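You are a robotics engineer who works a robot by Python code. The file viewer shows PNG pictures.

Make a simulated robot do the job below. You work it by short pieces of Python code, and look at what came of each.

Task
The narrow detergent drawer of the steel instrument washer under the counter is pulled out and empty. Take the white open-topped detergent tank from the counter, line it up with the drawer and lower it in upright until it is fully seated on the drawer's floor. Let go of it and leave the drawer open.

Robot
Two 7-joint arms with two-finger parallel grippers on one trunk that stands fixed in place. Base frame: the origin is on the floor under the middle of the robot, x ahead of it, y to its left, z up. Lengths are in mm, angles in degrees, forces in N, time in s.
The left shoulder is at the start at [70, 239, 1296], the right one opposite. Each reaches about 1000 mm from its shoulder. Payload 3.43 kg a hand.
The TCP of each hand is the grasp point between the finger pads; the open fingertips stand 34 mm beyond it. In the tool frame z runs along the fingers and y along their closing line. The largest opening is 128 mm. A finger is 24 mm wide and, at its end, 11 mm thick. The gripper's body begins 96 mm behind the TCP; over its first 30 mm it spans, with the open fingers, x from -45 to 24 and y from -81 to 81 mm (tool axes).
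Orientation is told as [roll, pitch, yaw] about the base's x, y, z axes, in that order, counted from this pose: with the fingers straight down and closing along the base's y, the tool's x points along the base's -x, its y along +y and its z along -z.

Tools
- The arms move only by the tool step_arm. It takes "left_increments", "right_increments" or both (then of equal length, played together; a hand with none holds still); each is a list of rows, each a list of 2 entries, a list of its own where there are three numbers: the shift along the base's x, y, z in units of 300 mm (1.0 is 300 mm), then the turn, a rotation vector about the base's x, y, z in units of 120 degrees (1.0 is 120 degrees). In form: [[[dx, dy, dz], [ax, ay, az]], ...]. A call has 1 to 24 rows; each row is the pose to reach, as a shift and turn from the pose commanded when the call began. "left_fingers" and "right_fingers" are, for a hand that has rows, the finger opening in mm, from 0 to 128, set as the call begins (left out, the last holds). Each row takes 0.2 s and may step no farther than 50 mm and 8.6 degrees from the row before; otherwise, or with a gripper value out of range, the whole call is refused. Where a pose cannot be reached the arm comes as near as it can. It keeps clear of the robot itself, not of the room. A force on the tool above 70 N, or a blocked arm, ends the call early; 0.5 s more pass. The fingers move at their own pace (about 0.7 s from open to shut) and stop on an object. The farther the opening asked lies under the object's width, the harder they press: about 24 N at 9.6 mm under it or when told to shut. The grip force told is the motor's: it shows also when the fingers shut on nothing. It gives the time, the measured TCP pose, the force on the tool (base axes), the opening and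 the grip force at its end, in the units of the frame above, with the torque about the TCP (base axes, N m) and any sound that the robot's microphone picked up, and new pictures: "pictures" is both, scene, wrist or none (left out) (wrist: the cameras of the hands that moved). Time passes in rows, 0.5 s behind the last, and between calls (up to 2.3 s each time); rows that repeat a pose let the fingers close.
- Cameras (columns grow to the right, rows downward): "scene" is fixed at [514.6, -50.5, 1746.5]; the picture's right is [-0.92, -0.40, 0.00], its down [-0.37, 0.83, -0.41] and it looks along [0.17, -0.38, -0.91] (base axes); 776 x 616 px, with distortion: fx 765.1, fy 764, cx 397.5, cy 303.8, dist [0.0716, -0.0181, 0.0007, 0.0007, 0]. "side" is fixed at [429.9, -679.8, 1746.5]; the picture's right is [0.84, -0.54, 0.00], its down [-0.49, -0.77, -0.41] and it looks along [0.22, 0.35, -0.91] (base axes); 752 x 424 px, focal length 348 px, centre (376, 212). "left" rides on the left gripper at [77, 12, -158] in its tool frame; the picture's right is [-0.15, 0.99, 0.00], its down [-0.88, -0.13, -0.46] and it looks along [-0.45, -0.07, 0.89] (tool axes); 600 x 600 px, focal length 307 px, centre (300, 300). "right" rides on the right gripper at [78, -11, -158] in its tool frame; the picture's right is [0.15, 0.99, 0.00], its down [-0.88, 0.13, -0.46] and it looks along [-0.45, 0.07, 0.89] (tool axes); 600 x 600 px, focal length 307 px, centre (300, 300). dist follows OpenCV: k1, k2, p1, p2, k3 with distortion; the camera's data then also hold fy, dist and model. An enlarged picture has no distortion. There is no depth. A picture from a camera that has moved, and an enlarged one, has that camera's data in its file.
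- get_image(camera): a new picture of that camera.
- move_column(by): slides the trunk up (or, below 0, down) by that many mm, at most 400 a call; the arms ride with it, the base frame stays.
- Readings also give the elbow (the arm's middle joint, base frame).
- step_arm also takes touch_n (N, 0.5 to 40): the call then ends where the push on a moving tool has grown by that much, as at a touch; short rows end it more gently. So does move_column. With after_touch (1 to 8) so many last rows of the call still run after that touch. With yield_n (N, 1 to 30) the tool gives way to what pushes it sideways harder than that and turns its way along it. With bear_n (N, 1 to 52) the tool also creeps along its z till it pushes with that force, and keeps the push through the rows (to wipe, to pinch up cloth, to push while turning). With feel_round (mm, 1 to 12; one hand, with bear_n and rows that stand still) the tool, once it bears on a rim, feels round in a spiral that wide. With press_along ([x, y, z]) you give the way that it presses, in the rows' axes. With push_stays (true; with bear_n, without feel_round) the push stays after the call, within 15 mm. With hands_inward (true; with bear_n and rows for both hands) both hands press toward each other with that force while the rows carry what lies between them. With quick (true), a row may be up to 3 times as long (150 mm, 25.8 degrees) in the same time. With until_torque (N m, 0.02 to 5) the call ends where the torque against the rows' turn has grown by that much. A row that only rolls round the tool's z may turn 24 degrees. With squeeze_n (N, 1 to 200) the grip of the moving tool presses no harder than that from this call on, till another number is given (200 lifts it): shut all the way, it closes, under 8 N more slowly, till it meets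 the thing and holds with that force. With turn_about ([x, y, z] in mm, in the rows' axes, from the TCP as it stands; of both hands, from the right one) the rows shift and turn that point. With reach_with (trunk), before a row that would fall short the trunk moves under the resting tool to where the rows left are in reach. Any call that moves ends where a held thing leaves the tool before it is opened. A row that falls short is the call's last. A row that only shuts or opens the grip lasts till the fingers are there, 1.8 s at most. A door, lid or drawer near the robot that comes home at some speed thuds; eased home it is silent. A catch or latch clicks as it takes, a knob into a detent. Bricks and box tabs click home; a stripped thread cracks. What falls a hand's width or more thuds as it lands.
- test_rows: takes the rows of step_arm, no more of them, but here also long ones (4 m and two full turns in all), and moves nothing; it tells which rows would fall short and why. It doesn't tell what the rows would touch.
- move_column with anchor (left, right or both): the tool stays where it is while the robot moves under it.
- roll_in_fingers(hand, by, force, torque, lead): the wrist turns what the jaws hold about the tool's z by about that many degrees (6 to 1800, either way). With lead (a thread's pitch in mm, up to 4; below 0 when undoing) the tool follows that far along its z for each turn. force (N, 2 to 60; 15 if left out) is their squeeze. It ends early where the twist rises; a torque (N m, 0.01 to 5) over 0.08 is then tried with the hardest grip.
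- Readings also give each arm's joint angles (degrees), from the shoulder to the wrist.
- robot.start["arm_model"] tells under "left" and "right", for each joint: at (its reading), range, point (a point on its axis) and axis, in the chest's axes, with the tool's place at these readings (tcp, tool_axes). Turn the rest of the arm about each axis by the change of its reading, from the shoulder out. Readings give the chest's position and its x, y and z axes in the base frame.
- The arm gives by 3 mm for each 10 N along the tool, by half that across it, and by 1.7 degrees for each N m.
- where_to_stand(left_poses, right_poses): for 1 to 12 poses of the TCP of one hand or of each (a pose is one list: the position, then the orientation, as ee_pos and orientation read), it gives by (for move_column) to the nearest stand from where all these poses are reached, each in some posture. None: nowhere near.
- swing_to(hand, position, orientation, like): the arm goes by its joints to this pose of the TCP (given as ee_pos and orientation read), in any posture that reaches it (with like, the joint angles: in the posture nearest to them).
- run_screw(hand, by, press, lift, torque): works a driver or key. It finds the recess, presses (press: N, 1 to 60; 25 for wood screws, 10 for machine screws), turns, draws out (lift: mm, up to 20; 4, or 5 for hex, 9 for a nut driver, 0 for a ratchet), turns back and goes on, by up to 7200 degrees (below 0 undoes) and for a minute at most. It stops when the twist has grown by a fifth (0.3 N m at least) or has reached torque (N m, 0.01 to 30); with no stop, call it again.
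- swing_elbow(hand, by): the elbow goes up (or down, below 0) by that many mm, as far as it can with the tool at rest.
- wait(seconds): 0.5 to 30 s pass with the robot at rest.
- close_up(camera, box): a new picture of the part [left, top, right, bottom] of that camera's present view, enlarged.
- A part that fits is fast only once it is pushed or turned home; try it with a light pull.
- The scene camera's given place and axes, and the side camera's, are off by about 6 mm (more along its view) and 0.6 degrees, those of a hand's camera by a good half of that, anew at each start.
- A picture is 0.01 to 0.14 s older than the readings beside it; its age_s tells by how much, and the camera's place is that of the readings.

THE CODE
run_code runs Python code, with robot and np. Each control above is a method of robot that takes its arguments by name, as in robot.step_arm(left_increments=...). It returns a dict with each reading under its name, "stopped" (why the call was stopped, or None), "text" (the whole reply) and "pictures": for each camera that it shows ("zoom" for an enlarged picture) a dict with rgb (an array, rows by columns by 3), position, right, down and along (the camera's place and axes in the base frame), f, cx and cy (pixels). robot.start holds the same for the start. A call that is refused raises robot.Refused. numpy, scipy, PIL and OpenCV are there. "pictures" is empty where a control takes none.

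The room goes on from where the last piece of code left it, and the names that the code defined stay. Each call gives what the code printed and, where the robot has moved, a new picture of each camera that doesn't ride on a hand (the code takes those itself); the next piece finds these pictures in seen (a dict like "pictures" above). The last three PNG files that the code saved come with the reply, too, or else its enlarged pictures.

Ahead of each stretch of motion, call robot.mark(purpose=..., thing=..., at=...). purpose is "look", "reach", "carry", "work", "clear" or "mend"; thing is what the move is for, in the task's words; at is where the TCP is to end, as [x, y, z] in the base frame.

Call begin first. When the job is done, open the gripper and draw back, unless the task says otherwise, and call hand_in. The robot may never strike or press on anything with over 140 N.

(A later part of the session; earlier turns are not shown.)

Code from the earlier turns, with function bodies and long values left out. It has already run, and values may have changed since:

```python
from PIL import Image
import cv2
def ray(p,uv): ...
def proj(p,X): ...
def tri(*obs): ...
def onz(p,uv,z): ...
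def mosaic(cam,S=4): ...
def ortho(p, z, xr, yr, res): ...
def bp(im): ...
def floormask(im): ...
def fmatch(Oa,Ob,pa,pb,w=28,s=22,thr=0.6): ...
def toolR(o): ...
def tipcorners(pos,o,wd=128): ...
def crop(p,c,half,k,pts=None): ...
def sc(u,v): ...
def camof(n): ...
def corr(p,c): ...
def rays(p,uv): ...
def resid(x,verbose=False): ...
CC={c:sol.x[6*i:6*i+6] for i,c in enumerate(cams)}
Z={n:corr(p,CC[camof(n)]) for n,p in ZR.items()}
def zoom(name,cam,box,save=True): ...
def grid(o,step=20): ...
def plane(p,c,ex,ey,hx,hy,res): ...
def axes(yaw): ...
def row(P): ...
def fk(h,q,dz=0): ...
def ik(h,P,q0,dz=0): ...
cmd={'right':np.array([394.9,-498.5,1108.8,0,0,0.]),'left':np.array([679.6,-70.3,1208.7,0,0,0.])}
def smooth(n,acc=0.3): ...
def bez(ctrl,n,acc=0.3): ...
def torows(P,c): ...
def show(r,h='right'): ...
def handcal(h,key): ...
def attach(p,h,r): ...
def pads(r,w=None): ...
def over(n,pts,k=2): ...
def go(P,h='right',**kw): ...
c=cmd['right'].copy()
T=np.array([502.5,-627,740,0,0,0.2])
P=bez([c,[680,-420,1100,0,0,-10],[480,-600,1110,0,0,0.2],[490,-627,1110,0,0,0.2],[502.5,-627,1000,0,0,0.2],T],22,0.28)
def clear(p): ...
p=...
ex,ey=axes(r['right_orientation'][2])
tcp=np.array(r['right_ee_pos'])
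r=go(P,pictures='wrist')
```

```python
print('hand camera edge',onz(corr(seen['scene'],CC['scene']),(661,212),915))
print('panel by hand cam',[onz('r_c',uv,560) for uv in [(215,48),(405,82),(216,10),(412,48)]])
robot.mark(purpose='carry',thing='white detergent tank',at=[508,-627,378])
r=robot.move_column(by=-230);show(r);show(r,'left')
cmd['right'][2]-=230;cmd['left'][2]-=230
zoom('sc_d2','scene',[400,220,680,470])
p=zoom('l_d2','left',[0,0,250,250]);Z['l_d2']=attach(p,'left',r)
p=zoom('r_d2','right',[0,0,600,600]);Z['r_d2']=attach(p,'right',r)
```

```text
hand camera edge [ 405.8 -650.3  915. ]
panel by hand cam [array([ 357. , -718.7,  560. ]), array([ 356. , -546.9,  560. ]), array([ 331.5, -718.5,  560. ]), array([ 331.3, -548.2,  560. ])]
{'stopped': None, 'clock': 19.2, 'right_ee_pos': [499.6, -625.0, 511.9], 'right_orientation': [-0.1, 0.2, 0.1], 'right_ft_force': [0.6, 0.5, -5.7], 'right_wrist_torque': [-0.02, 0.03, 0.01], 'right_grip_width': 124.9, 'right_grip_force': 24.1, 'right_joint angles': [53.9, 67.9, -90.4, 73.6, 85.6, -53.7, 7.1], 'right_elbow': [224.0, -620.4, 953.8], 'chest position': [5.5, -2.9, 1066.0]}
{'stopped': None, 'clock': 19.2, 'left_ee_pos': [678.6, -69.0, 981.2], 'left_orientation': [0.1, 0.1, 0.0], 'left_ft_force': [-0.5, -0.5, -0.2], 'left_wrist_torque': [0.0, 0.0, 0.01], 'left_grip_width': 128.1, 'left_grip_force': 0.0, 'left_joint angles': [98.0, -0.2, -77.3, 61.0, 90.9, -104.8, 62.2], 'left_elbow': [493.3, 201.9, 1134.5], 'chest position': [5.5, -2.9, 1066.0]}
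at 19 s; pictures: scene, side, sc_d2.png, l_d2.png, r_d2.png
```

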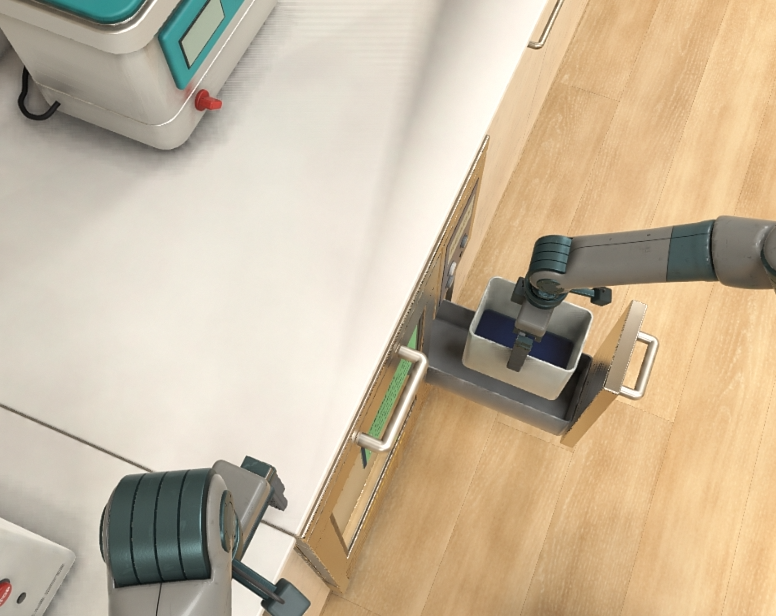

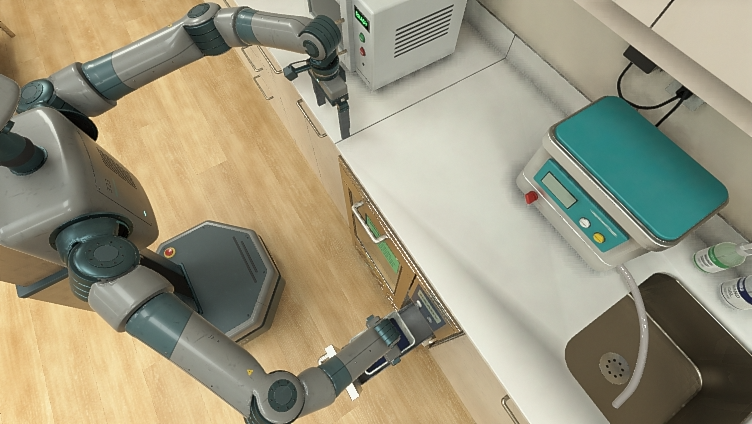

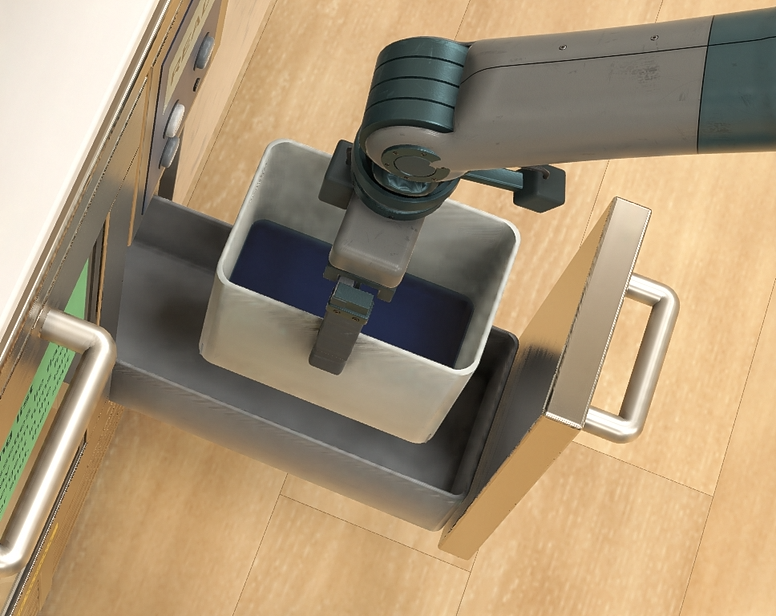

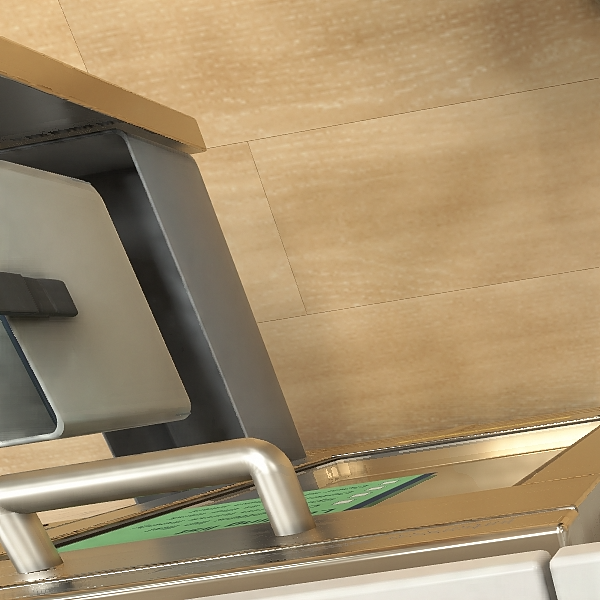

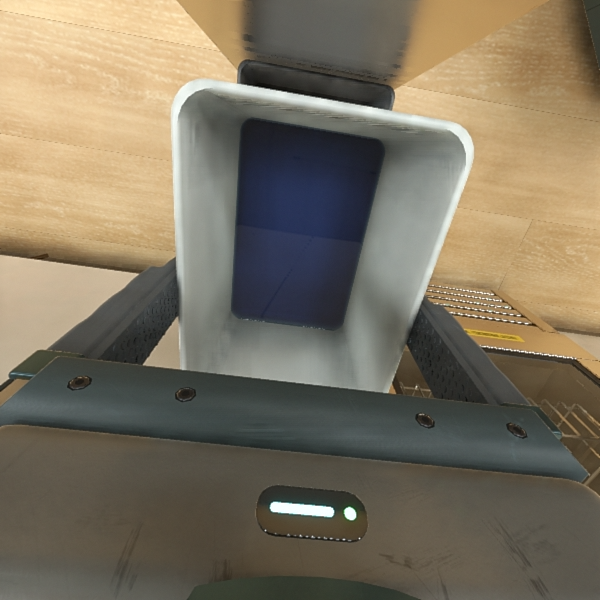

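```python
print('tray sides',onz('r_d2',(237,72),329),onz('r_d2',(395,98),329))
print('tank bottom edge',onz('sc_d2',(208,361),368),onz('sc_d2',(416,442),368), onz('l_d2',(100,196),368),onz('l_d2',(189,402),368))
print('tank rim',[onz('sc_d2',uv,527) for uv in [(219,278),(470,375),(518,228),(273,141)]])
c=cmd['right'].copy();print(c)
print(robot.test_rows(right_increments=torows([c+[2,-2,-z,0,0,0] for z in (30,80,135,145,160)],c))['text'])
```

```text
tray sides [ 372.3 -700.6  329. ] [ 370.9 -553.5  329. ]
tank bottom edge [ 581.8 -567.1  368. ] [ 413.7 -568.7  368. ] [ 414.4 -570.9  368. ] [ 579.  -570.6  368. ]
tank rim [array([ 589., -568.,  527.]), array([ 406.6, -568.8,  527. ]), array([ 408.9, -686.9,  527. ]), array([ 591.2, -682.9,  527. ])]
[ 502.5 -627.   510.     0.     0.     0.2]
every row is in reach
at 19 s; pictures: scene, side
```

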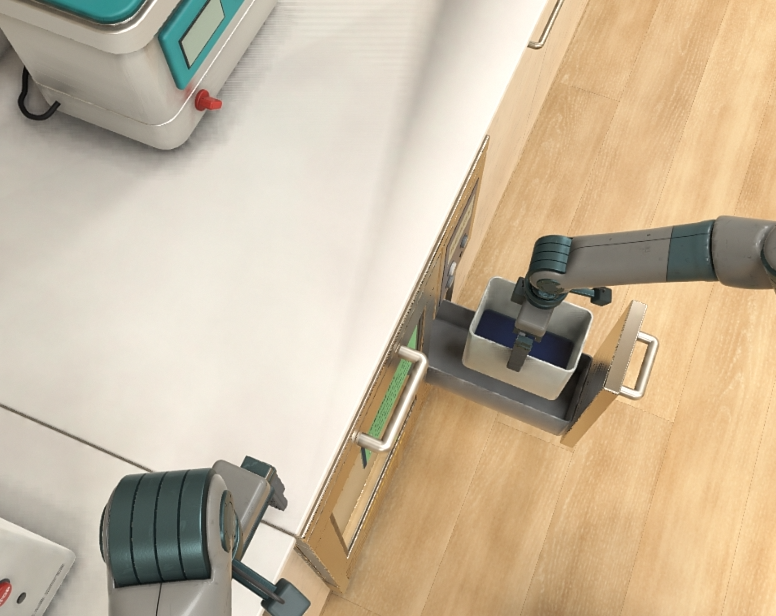

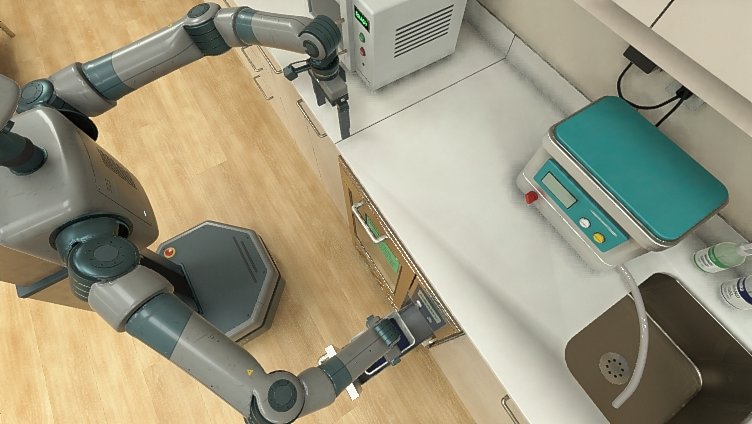

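```python
robot.mark(purpose='carry',thing='white detergent tank',at=[502,-627,378])
c=cmd['right'].copy()
P=[c+np.array([1.5,-1.5,0,0,-0.1,-0.2])*min(1,s*4)+[0,0,-114*s,0,0,0] for s in smooth(10,0.4)]
r=go(P)
if r['stopped'] is None and r['right_ft_force'][2]<-4:
    c=cmd['right'].copy()
    r=go([c+[0,0,-2*i,0,0,0] for i in range(1,17)],touch_n=4)
print(r['text'])
zoom('sc_d3','scene',[400,220,680,470])
p=zoom('l_d3','left',[0,0,250,250]);Z['l_d3']=attach(p,'left',r)
p=zoom('r_d3','right',[0,0,600,600]);Z['r_d3']=attach(p,'right',r)
```

```text
{'stopped': None, 'clock': 21.6, 'right_ee_pos': [502.3, -625.5, 397.4], 'right_orientation': [0.0, 0.2, 0.2], 'right_ft_force': [0.2, -1.0, -4.8], 'right_wrist_torque': [0.02, -0.01, 0.0], 'right_grip_width': 124.9, 'right_grip_force': 24.1, 'right_joint angles': [43.7, 54.9, -87.3, 51.4, 91.5, -45.9, -4.9], 'right_elbow': [259.0, -572.1, 871.1], 'chest position': [5.9, -2.8, 1066.0]}
{'stopped': "stopped in row 16 (right hand): the force on the tool changed by as much as was asked; the commanded pose now lies on the row's line, as far along as the tool got", 'clock': 25.5, 'right_ee_pos': [501.4, -626.2, 369.3], 'right_orientation': [0.0, 0.1, 0.2], 'right_ft_force': [0.2, -0.2, -6.3], 'right_wrist_torque': [-0.01, 0.0, 0.03], 'right_grip_width': 124.9, 'right_grip_force': 24.4, 'right_joint angles': [41.3, 50.6, -85.1, 43.5, 93.9, -45.0, -10.3], 'right_elbow': [268.1, -547.3, 844.6], 'chest position': [5.8, -2.7, 1065.9]}
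clock: 25.5
left_ee_pos: [679.3, -69.2, 979.3]
left_orientation: [0.1, 0.1, 0.0]
left_ft_force: [-0.2, -0.1, -0.2]
left_wrist_torque: [0.0, 0.0, 0.02]
left_grip_width: 128.1
left_grip_force: 0.0
left_joint angles: [97.9, -0.3, -77.4, 60.8, 90.7, -104.7, 62.1]
left_elbow: [492.8, 208.0, 1132.2]
right_ee_pos: [501.4, -626.2, 369.3]
right_orientation: [0.0, 0.1, 0.2]
right_ft_force: [0.2, -0.2, -6.3]
right_wrist_torque: [-0.01, 0.0, 0.03]
right_grip_width: 124.9
right_grip_force: 24.4
right_joint angles: [41.3, 50.6, -85.1, 43.5, 93.9, -45.0, -10.3]
right_elbow: [268.1, -547.3, 844.6]
right joints allow a turn about the tool's z of: [180.0, -160.0]
trunk travel left (down, up): [-547.0, 393.0]
chest position: [5.8, -2.7, 1065.9]
chest axes: [[1.0, 0.0, -0.0046], [0.0, 1.0, 0.0028], [0.0046, -0.0028, 1.0]]
stopped in row 16 (right hand): the force on the tool changed by as much as was asked; the commanded pose now lies on the row's line, as far along as the tool got
at 25 s; pictures: scene, side, sc_d3.png, l_d3.png, r_d3.png
```

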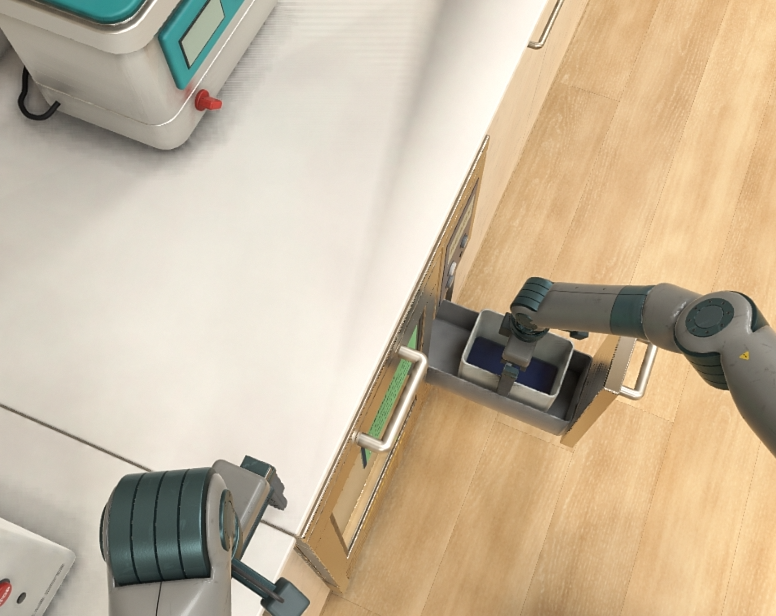

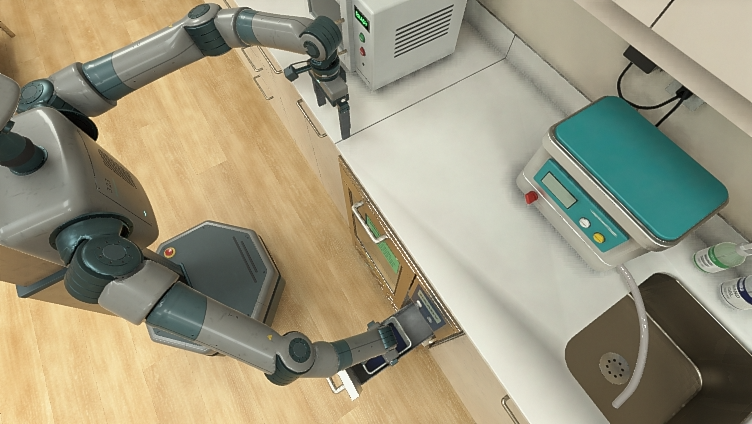

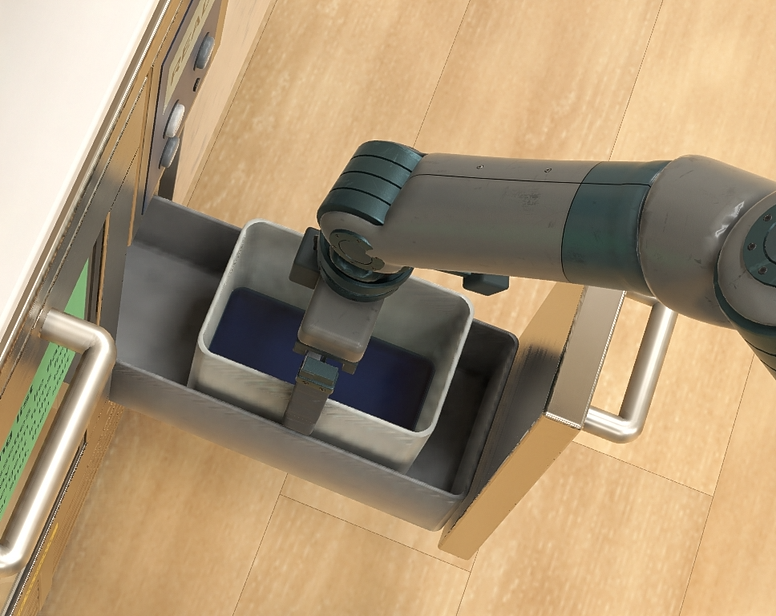

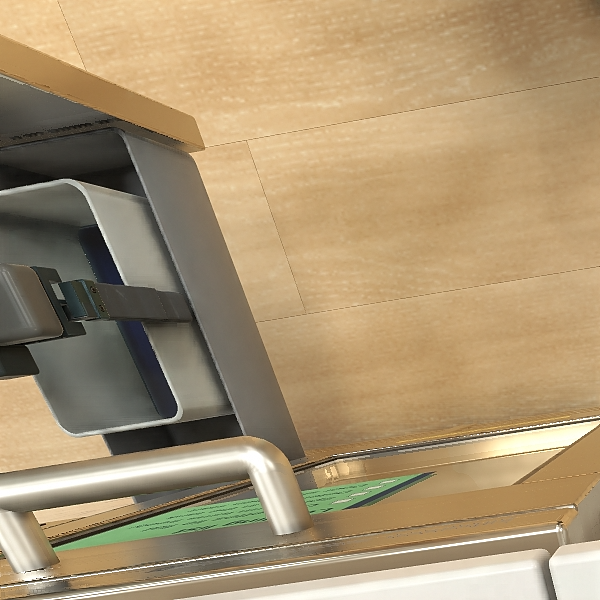

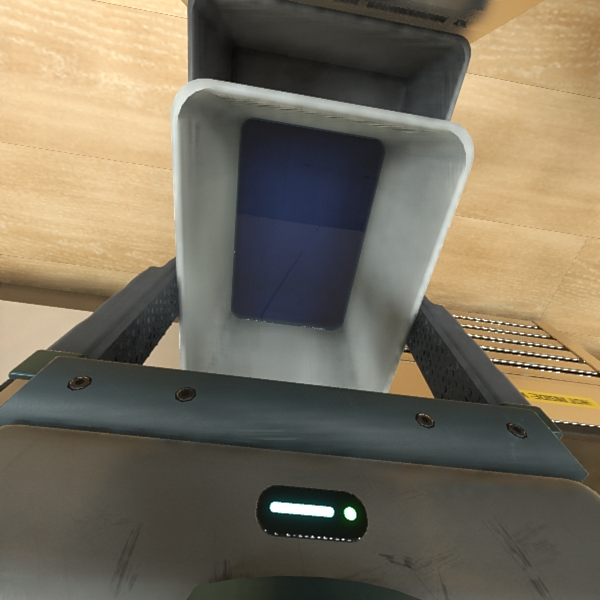

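```python
p=zoom('r_d4','right',[180,0,480,150]);Z['r_d4']=attach(p,'right',r)
im=(255*(Z['r_d4']['rgb']/255.)**0.5).astype(np.uint8);Image.fromarray(cv2.resize(im,None,fx=2,fy=2,interpolation=cv2.INTER_CUBIC)).save('a.png')
p=zoom('l_d4','left',[45,95,105,155]);Z['l_d4']=attach(p,'left',r)
zoom('sc_d4','scene',[450,340,580,440])
for z in(325,329,333,336): print(z,onz('r_d3',(188,20),z),onz('r_d3',(468,62),z))
```

```text
325 [ 376.6 -700.7  325. ] [ 372.3 -554.3  325. ]
329 [ 377.6 -699.4  329. ] [ 373.3 -555.9  329. ]
333 [ 378.5 -698.2  333. ] [ 374.3 -557.5  333. ]
336 [ 379.2 -697.2  336. ] [ 375.1 -558.7  336. ]
at 25 s; pictures: a.png, l_d4.png, sc_d4.png
```

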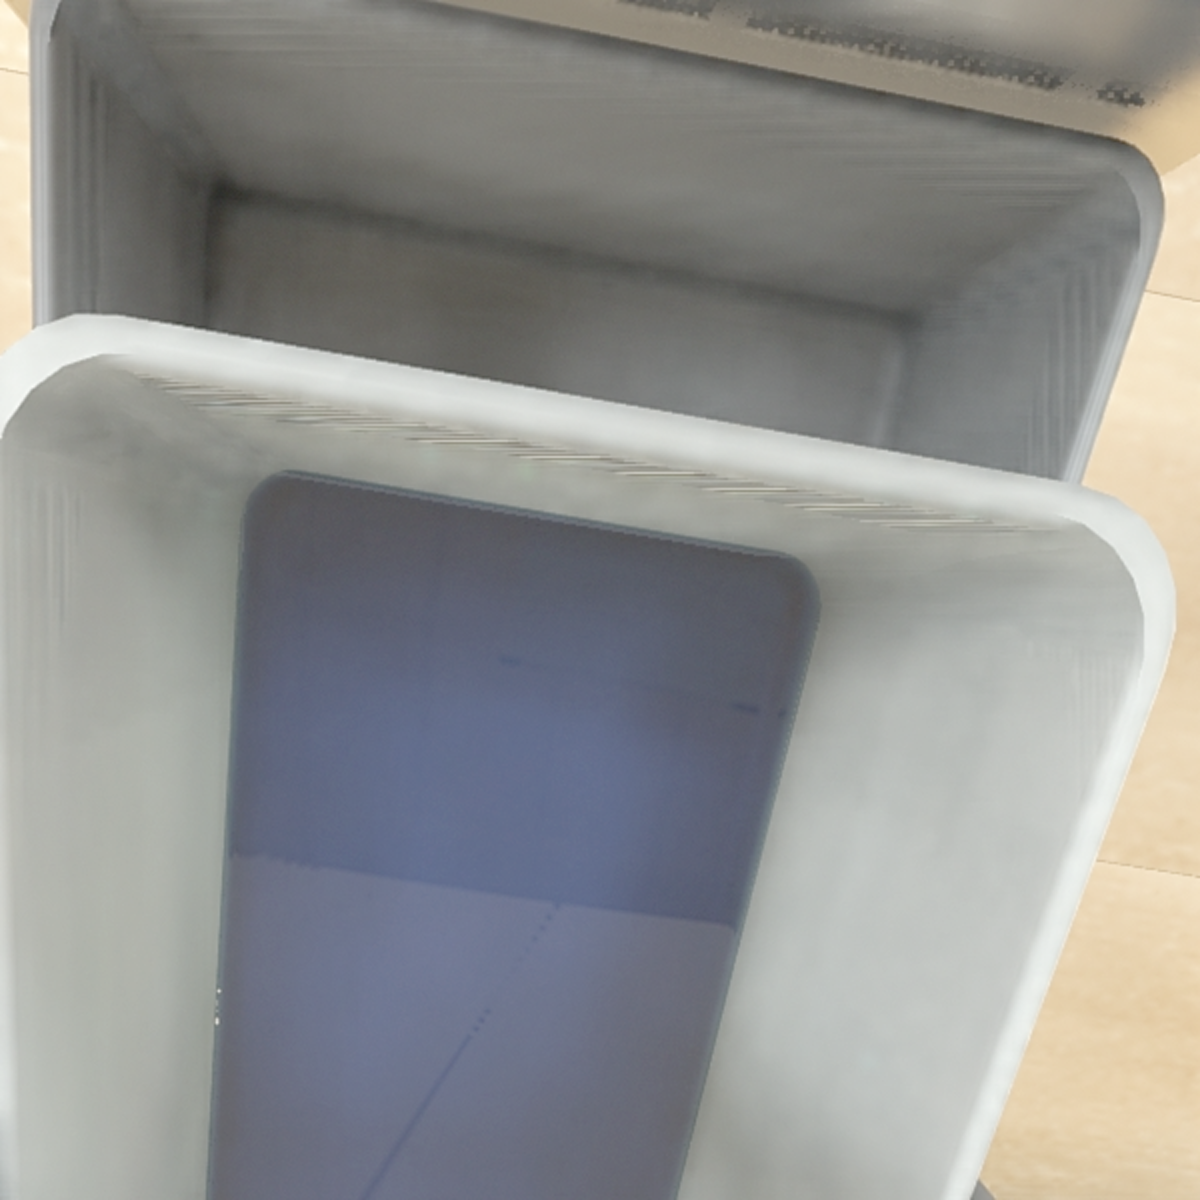

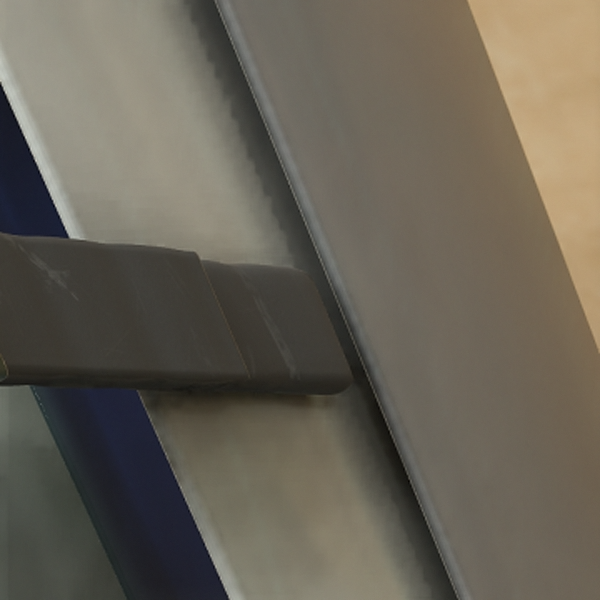

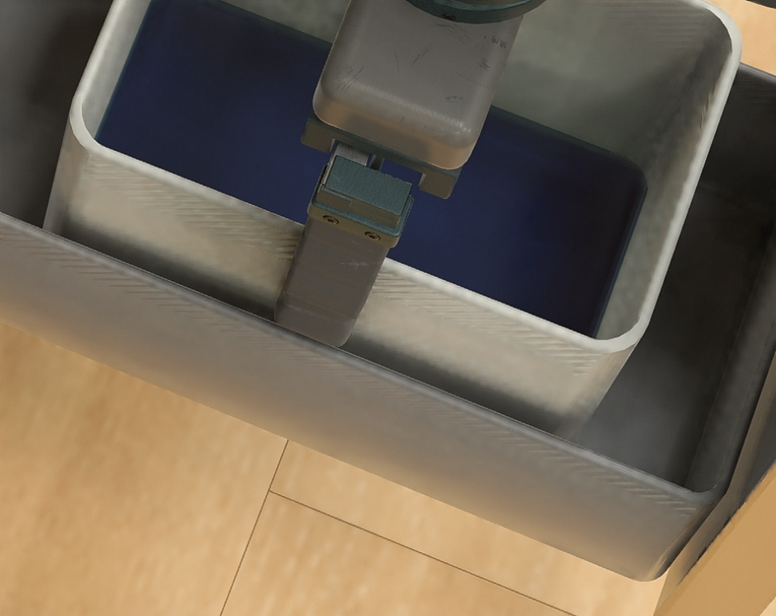

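```python
for z in(215,220,224,228,232): print(z,onz('r_d4',(105,92.5),z),onz('r_d4',(455,159),z))
cmd['right']=np.array(r['right_ee_pos']+[0,0,0.]);c=cmd['right'].copy()
robot.mark(purpose='carry',thing='white detergent tank',at=[501.4,-626.2,367.5])
r=go([c+[0,0,-z,0,0,0] for z in (1,2,3)])
```

```text
215 [ 362.3 -700.6  215. ] [ 363.  -554.9  215. ]
220 [ 363.3 -699.6  220. ] [ 364.  -556.2  220. ]
224 [ 364.1 -698.8  224. ] [ 364.8 -557.3  224. ]
228 [ 364.9 -698.   228. ] [ 365.5 -558.3  228. ]
232 [ 365.7 -697.1  232. ] [ 366.3 -559.4  232. ]
{'stopped': None, 'clock': 26.2, 'right_ee_pos': [501.3, -626.4, 369.3], 'right_orientation': [0.0, 0.1, 0.2], 'right_ft_force': [-1.4, 0.2, 2.5], 'right_wrist_torque': [-0.57, -0.78, -0.06], 'right_grip_width': 124.9, 'right_grip_force': 23.8, 'right_joint angles': [41.2, 50.4, -84.9, 43.1, 94.1, -45.0, -10.8], 'right_elbow': [267.3, -549.7, 844.8], 'chest position': [3.3, -2.2, 1068.0]}
at 26 s; pictures: scene, side
```

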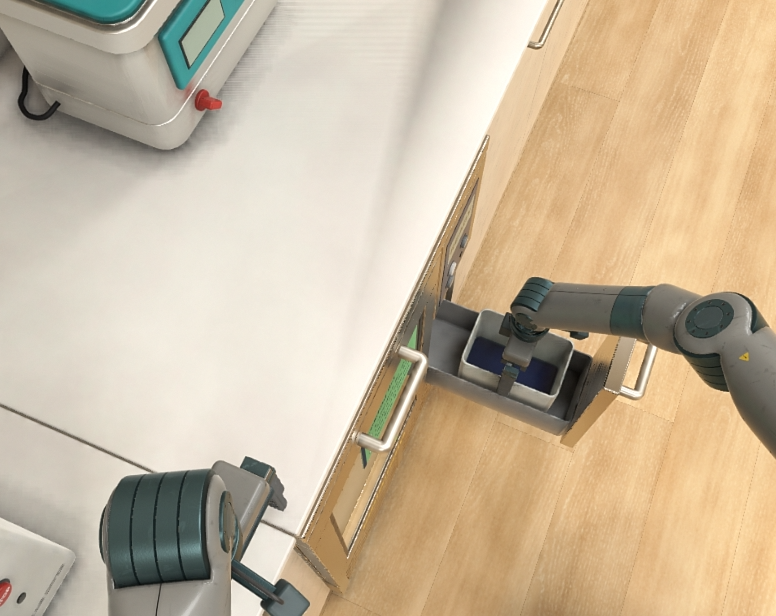

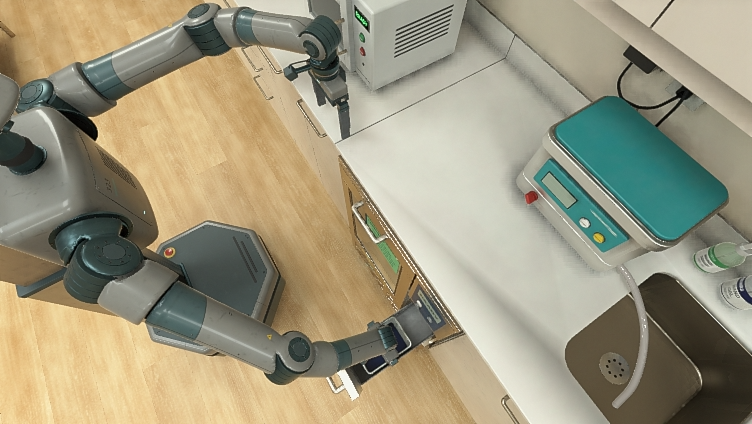

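```python
robot.mark(purpose='clear',thing='white detergent tank',at=[501.4,-626.2,665])
c=cmd['right'].copy()
r=go([c+[0,0,1,0,0,0],c+[0,0,2.5,0,0,0]],right_fingers=128)
print(r['text'])
p=zoom('r_o','right',[80,60,520,500],False);Z['r_o']=attach(p,'right',r)
ex,ey=axes(r['right_orientation'][2]);tcp=np.array(r['right_ee_pos'])
Image.fromarray(grid(plane(Z['r_o'],[tcp[0],tcp[1],384.5],ex,ey,110,80,0.25),10)).save('a.png')
```

```text
{'stopped': None, 'clock': 27.2, 'right_ee_pos': [500.6, -625.8, 368.0], 'right_orientation': [0.0, 0.1, -0.2], 'right_ft_force': [-0.7, 0.1, -0.2], 'right_wrist_torque': [-0.02, 0.01, 0.0], 'right_grip_width': 127.9, 'right_grip_force': 0.1, 'right_joint angles': [41.1, 50.4, -84.8, 43.1, 94.0, -45.0, -10.3], 'right_elbow': [267.3, -549.7, 844.8], 'chest position': [3.4, -2.4, 1067.9]}
clock: 27.2
left_ee_pos: [679.1, -68.9, 979.5]
left_orientation: [0.1, 0.1, 0.0]
left_ft_force: [-0.2, -0.2, 0.0]
left_wrist_torque: [-0.02, 0.05, -0.04]
left_grip_width: 128.1
left_grip_force: 0.0
left_joint angles: [97.9, -0.3, -77.4, 60.8, 90.7, -104.7, 62.0]
left_elbow: [492.8, 206.8, 1133.7]
right_ee_pos: [500.6, -625.8, 368.0]
right_orientation: [0.0, 0.1, -0.2]
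right_ft_force: [-0.7, 0.1, -0.2]
right_wrist_torque: [-0.02, 0.01, 0.0]
right_grip_width: 127.9
right_grip_force: 0.1
right_joint angles: [41.1, 50.4, -84.8, 43.1, 94.0, -45.0, -10.3]
right_elbow: [267.3, -549.7, 844.8]
right joints allow a turn about the tool's z of: [180.0, -160.0]
trunk travel left (down, up): [-547.0, 393.0]
chest position: [3.4, -2.4, 1067.9]
chest axes: [[1.0, 0.0, -0.0043], [0.0, 1.0, 0.0022], [0.0043, -0.0022, 1.0]]
at 27 s; pictures: scene, side, a.png
```

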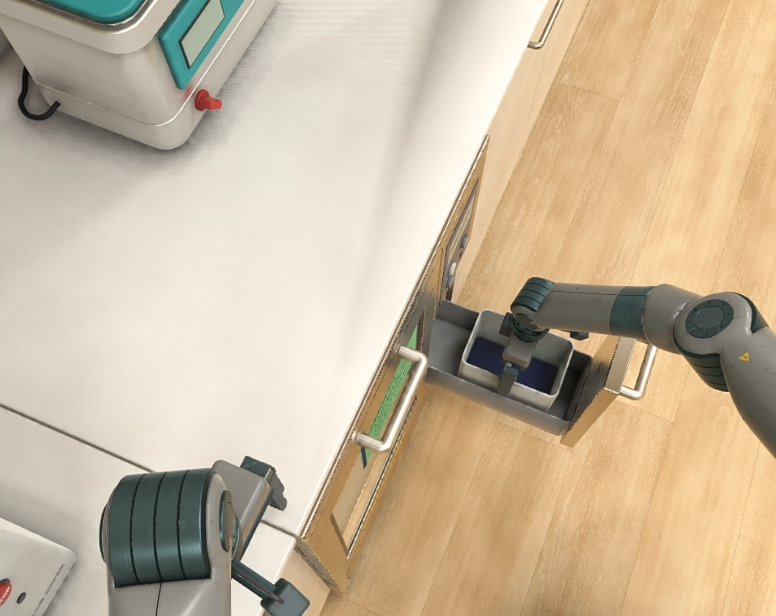

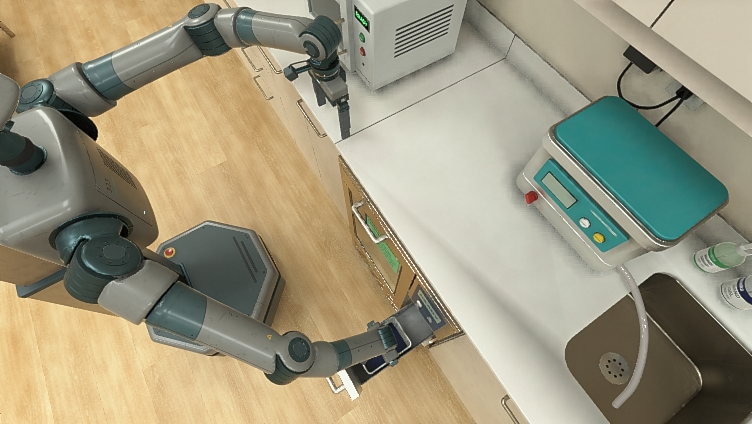

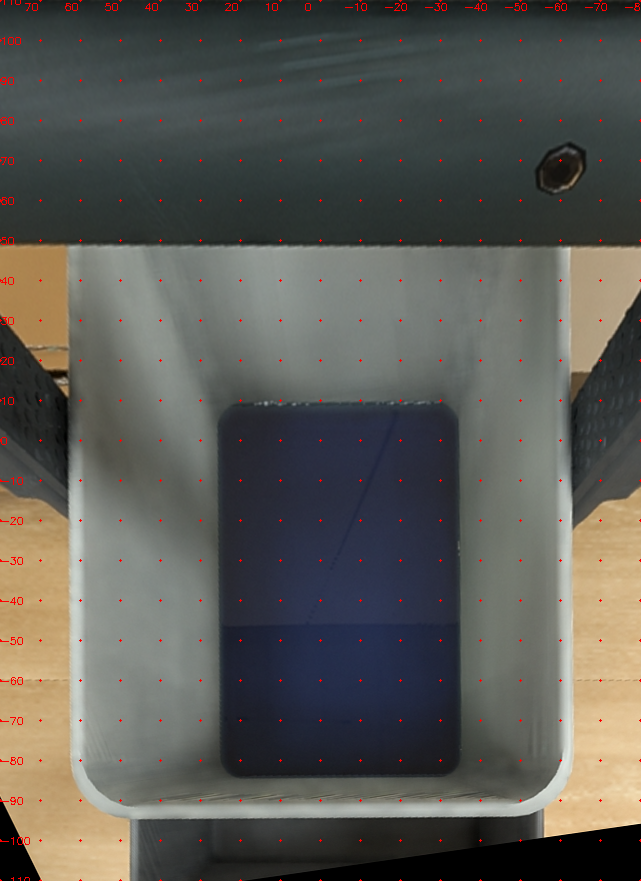

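```python
robot.mark(purpose='clear',thing='white detergent tank',at=[501,-626,664])
c=cmd['right'].copy()
r=go([c+[0,0,z,0,0,0] for z in np.linspace(5,65,13)],touch_n=4)
if r['stopped'] is None and abs(r['right_ft_force'][2])<2:
    r=robot.move_column(by=230);show(r);show(r,'left');print(r['text'][-200:])
zoom('sc_e','scene',[400,260,680,480])
p=zoom('r_e','right',[130,20,470,360]);Z['r_e']=attach(p,'right',r)
Image.fromarray(np.hstack([grid(ortho(Z[n],384.5,(330,700),(-730,-520),0.5)) for n in ['sc_e','r_e']])).save('c.png')
```

```text
{'stopped': None, 'clock': 30.5, 'right_ee_pos': [500.6, -626.4, 433.2], 'right_orientation': [0.0, 0.1, -0.2], 'right_ft_force': [-0.1, 0.1, 0.2], 'right_wrist_torque': [0.01, 0.02, 0.01], 'right_grip_width': 127.9, 'right_grip_force': 0.1, 'right_joint angles': [45.2, 59.6, -85.7, 59.7, 87.7, -48.8, 0.3], 'right_elbow': [244.3, -593.0, 897.2], 'chest position': [3.4, -2.5, 1067.9]}
{'stopped': None, 'clock': 34.1, 'right_ee_pos': [500.9, -627.3, 662.7], 'right_orientation': [0.1, 0.1, -0.2], 'right_ft_force': [-0.2, 1.2, -0.2], 'right_wrist_torque': [0.02, 0.05, 0.0], 'right_grip_width': 127.9, 'right_grip_force': 0.0, 'right_joint angles': [46.1, 59.6, -87.4, 59.7, 88.5, -48.2, 0.3], 'right_elbow': [252.5, -594.8, 1126.9], 'chest position': [4.5, -2.8, 1295.7]}
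{'stopped': None, 'clock': 34.1, 'left_ee_pos': [680.0, -69.5, 1208.9], 'left_orientation': [0.1, 0.1, 0.0], 'left_ft_force': [-0.8, -0.7, 0.7], 'left_wrist_torque': [-0.01, 0.0, 0.01], 'left_grip_width': 128.1, 'left_grip_force': 0.1, 'left_joint angles': [97.9, -0.1, -77.3, 61.1, 90.8, -104.8, 62.2], 'left_elbow': [493.2, 207.2, 1361.5], 'chest position': [4.5, -2.8, 1295.7]}
.3]
right_elbow: [252.5, -594.8, 1126.9]
trunk travel left (down, up): [-777.0, 163.0]
chest position: [4.5, -2.8, 1295.7]
chest axes: [[1.0, 0.0, -0.0043], [0.0, 1.0, 0.0024], [0.0043, -0.0024, 1.0]]
at 34 s; pictures: scene, side, sc_e.png, r_e.png, c.png
```

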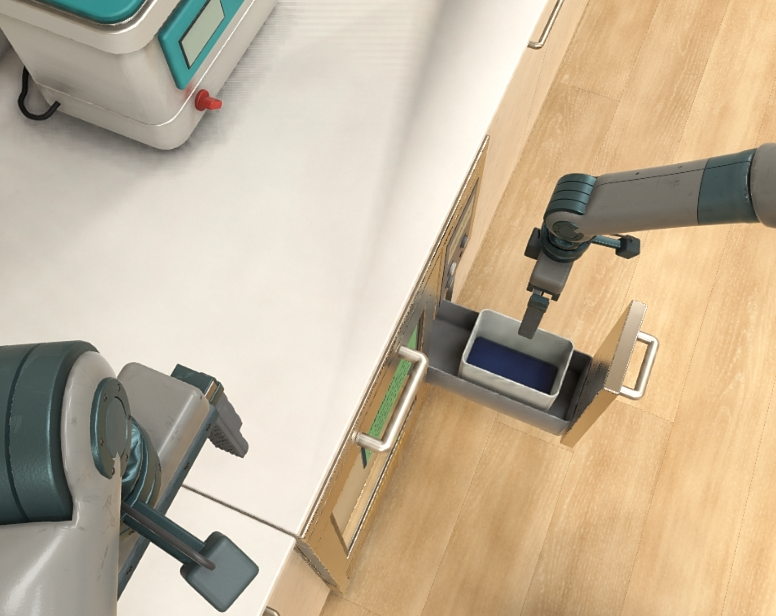

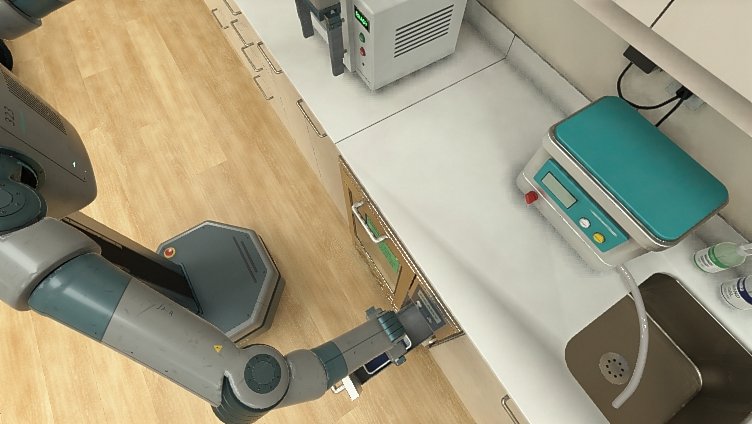

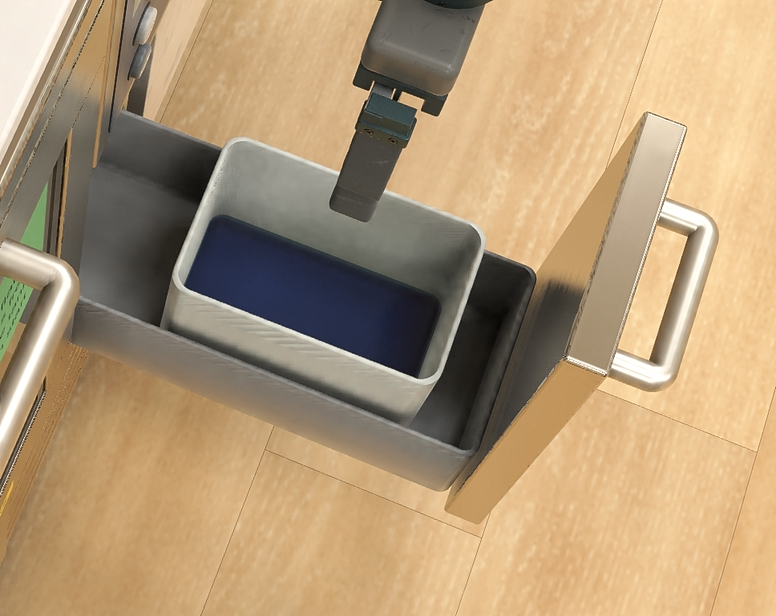

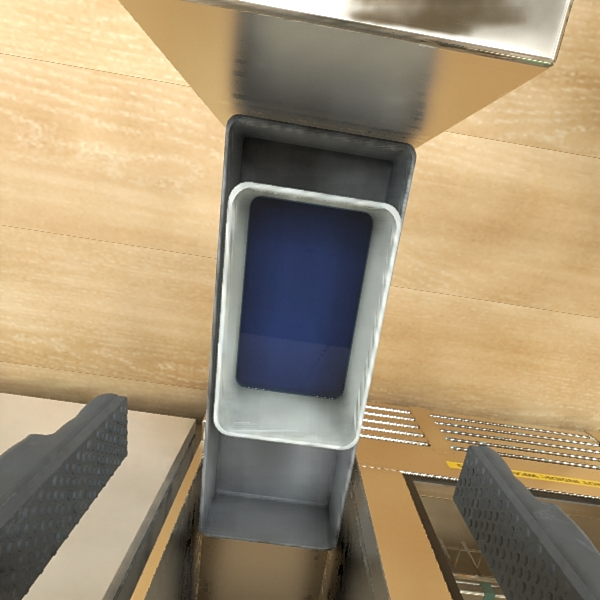

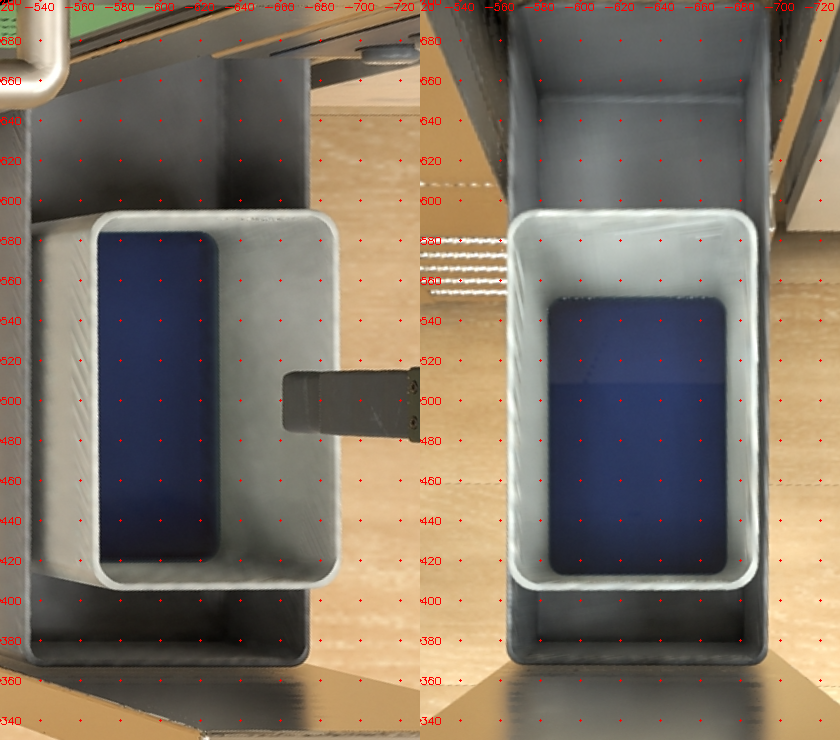

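Request:
hand_in()

```text
Handed in.
```

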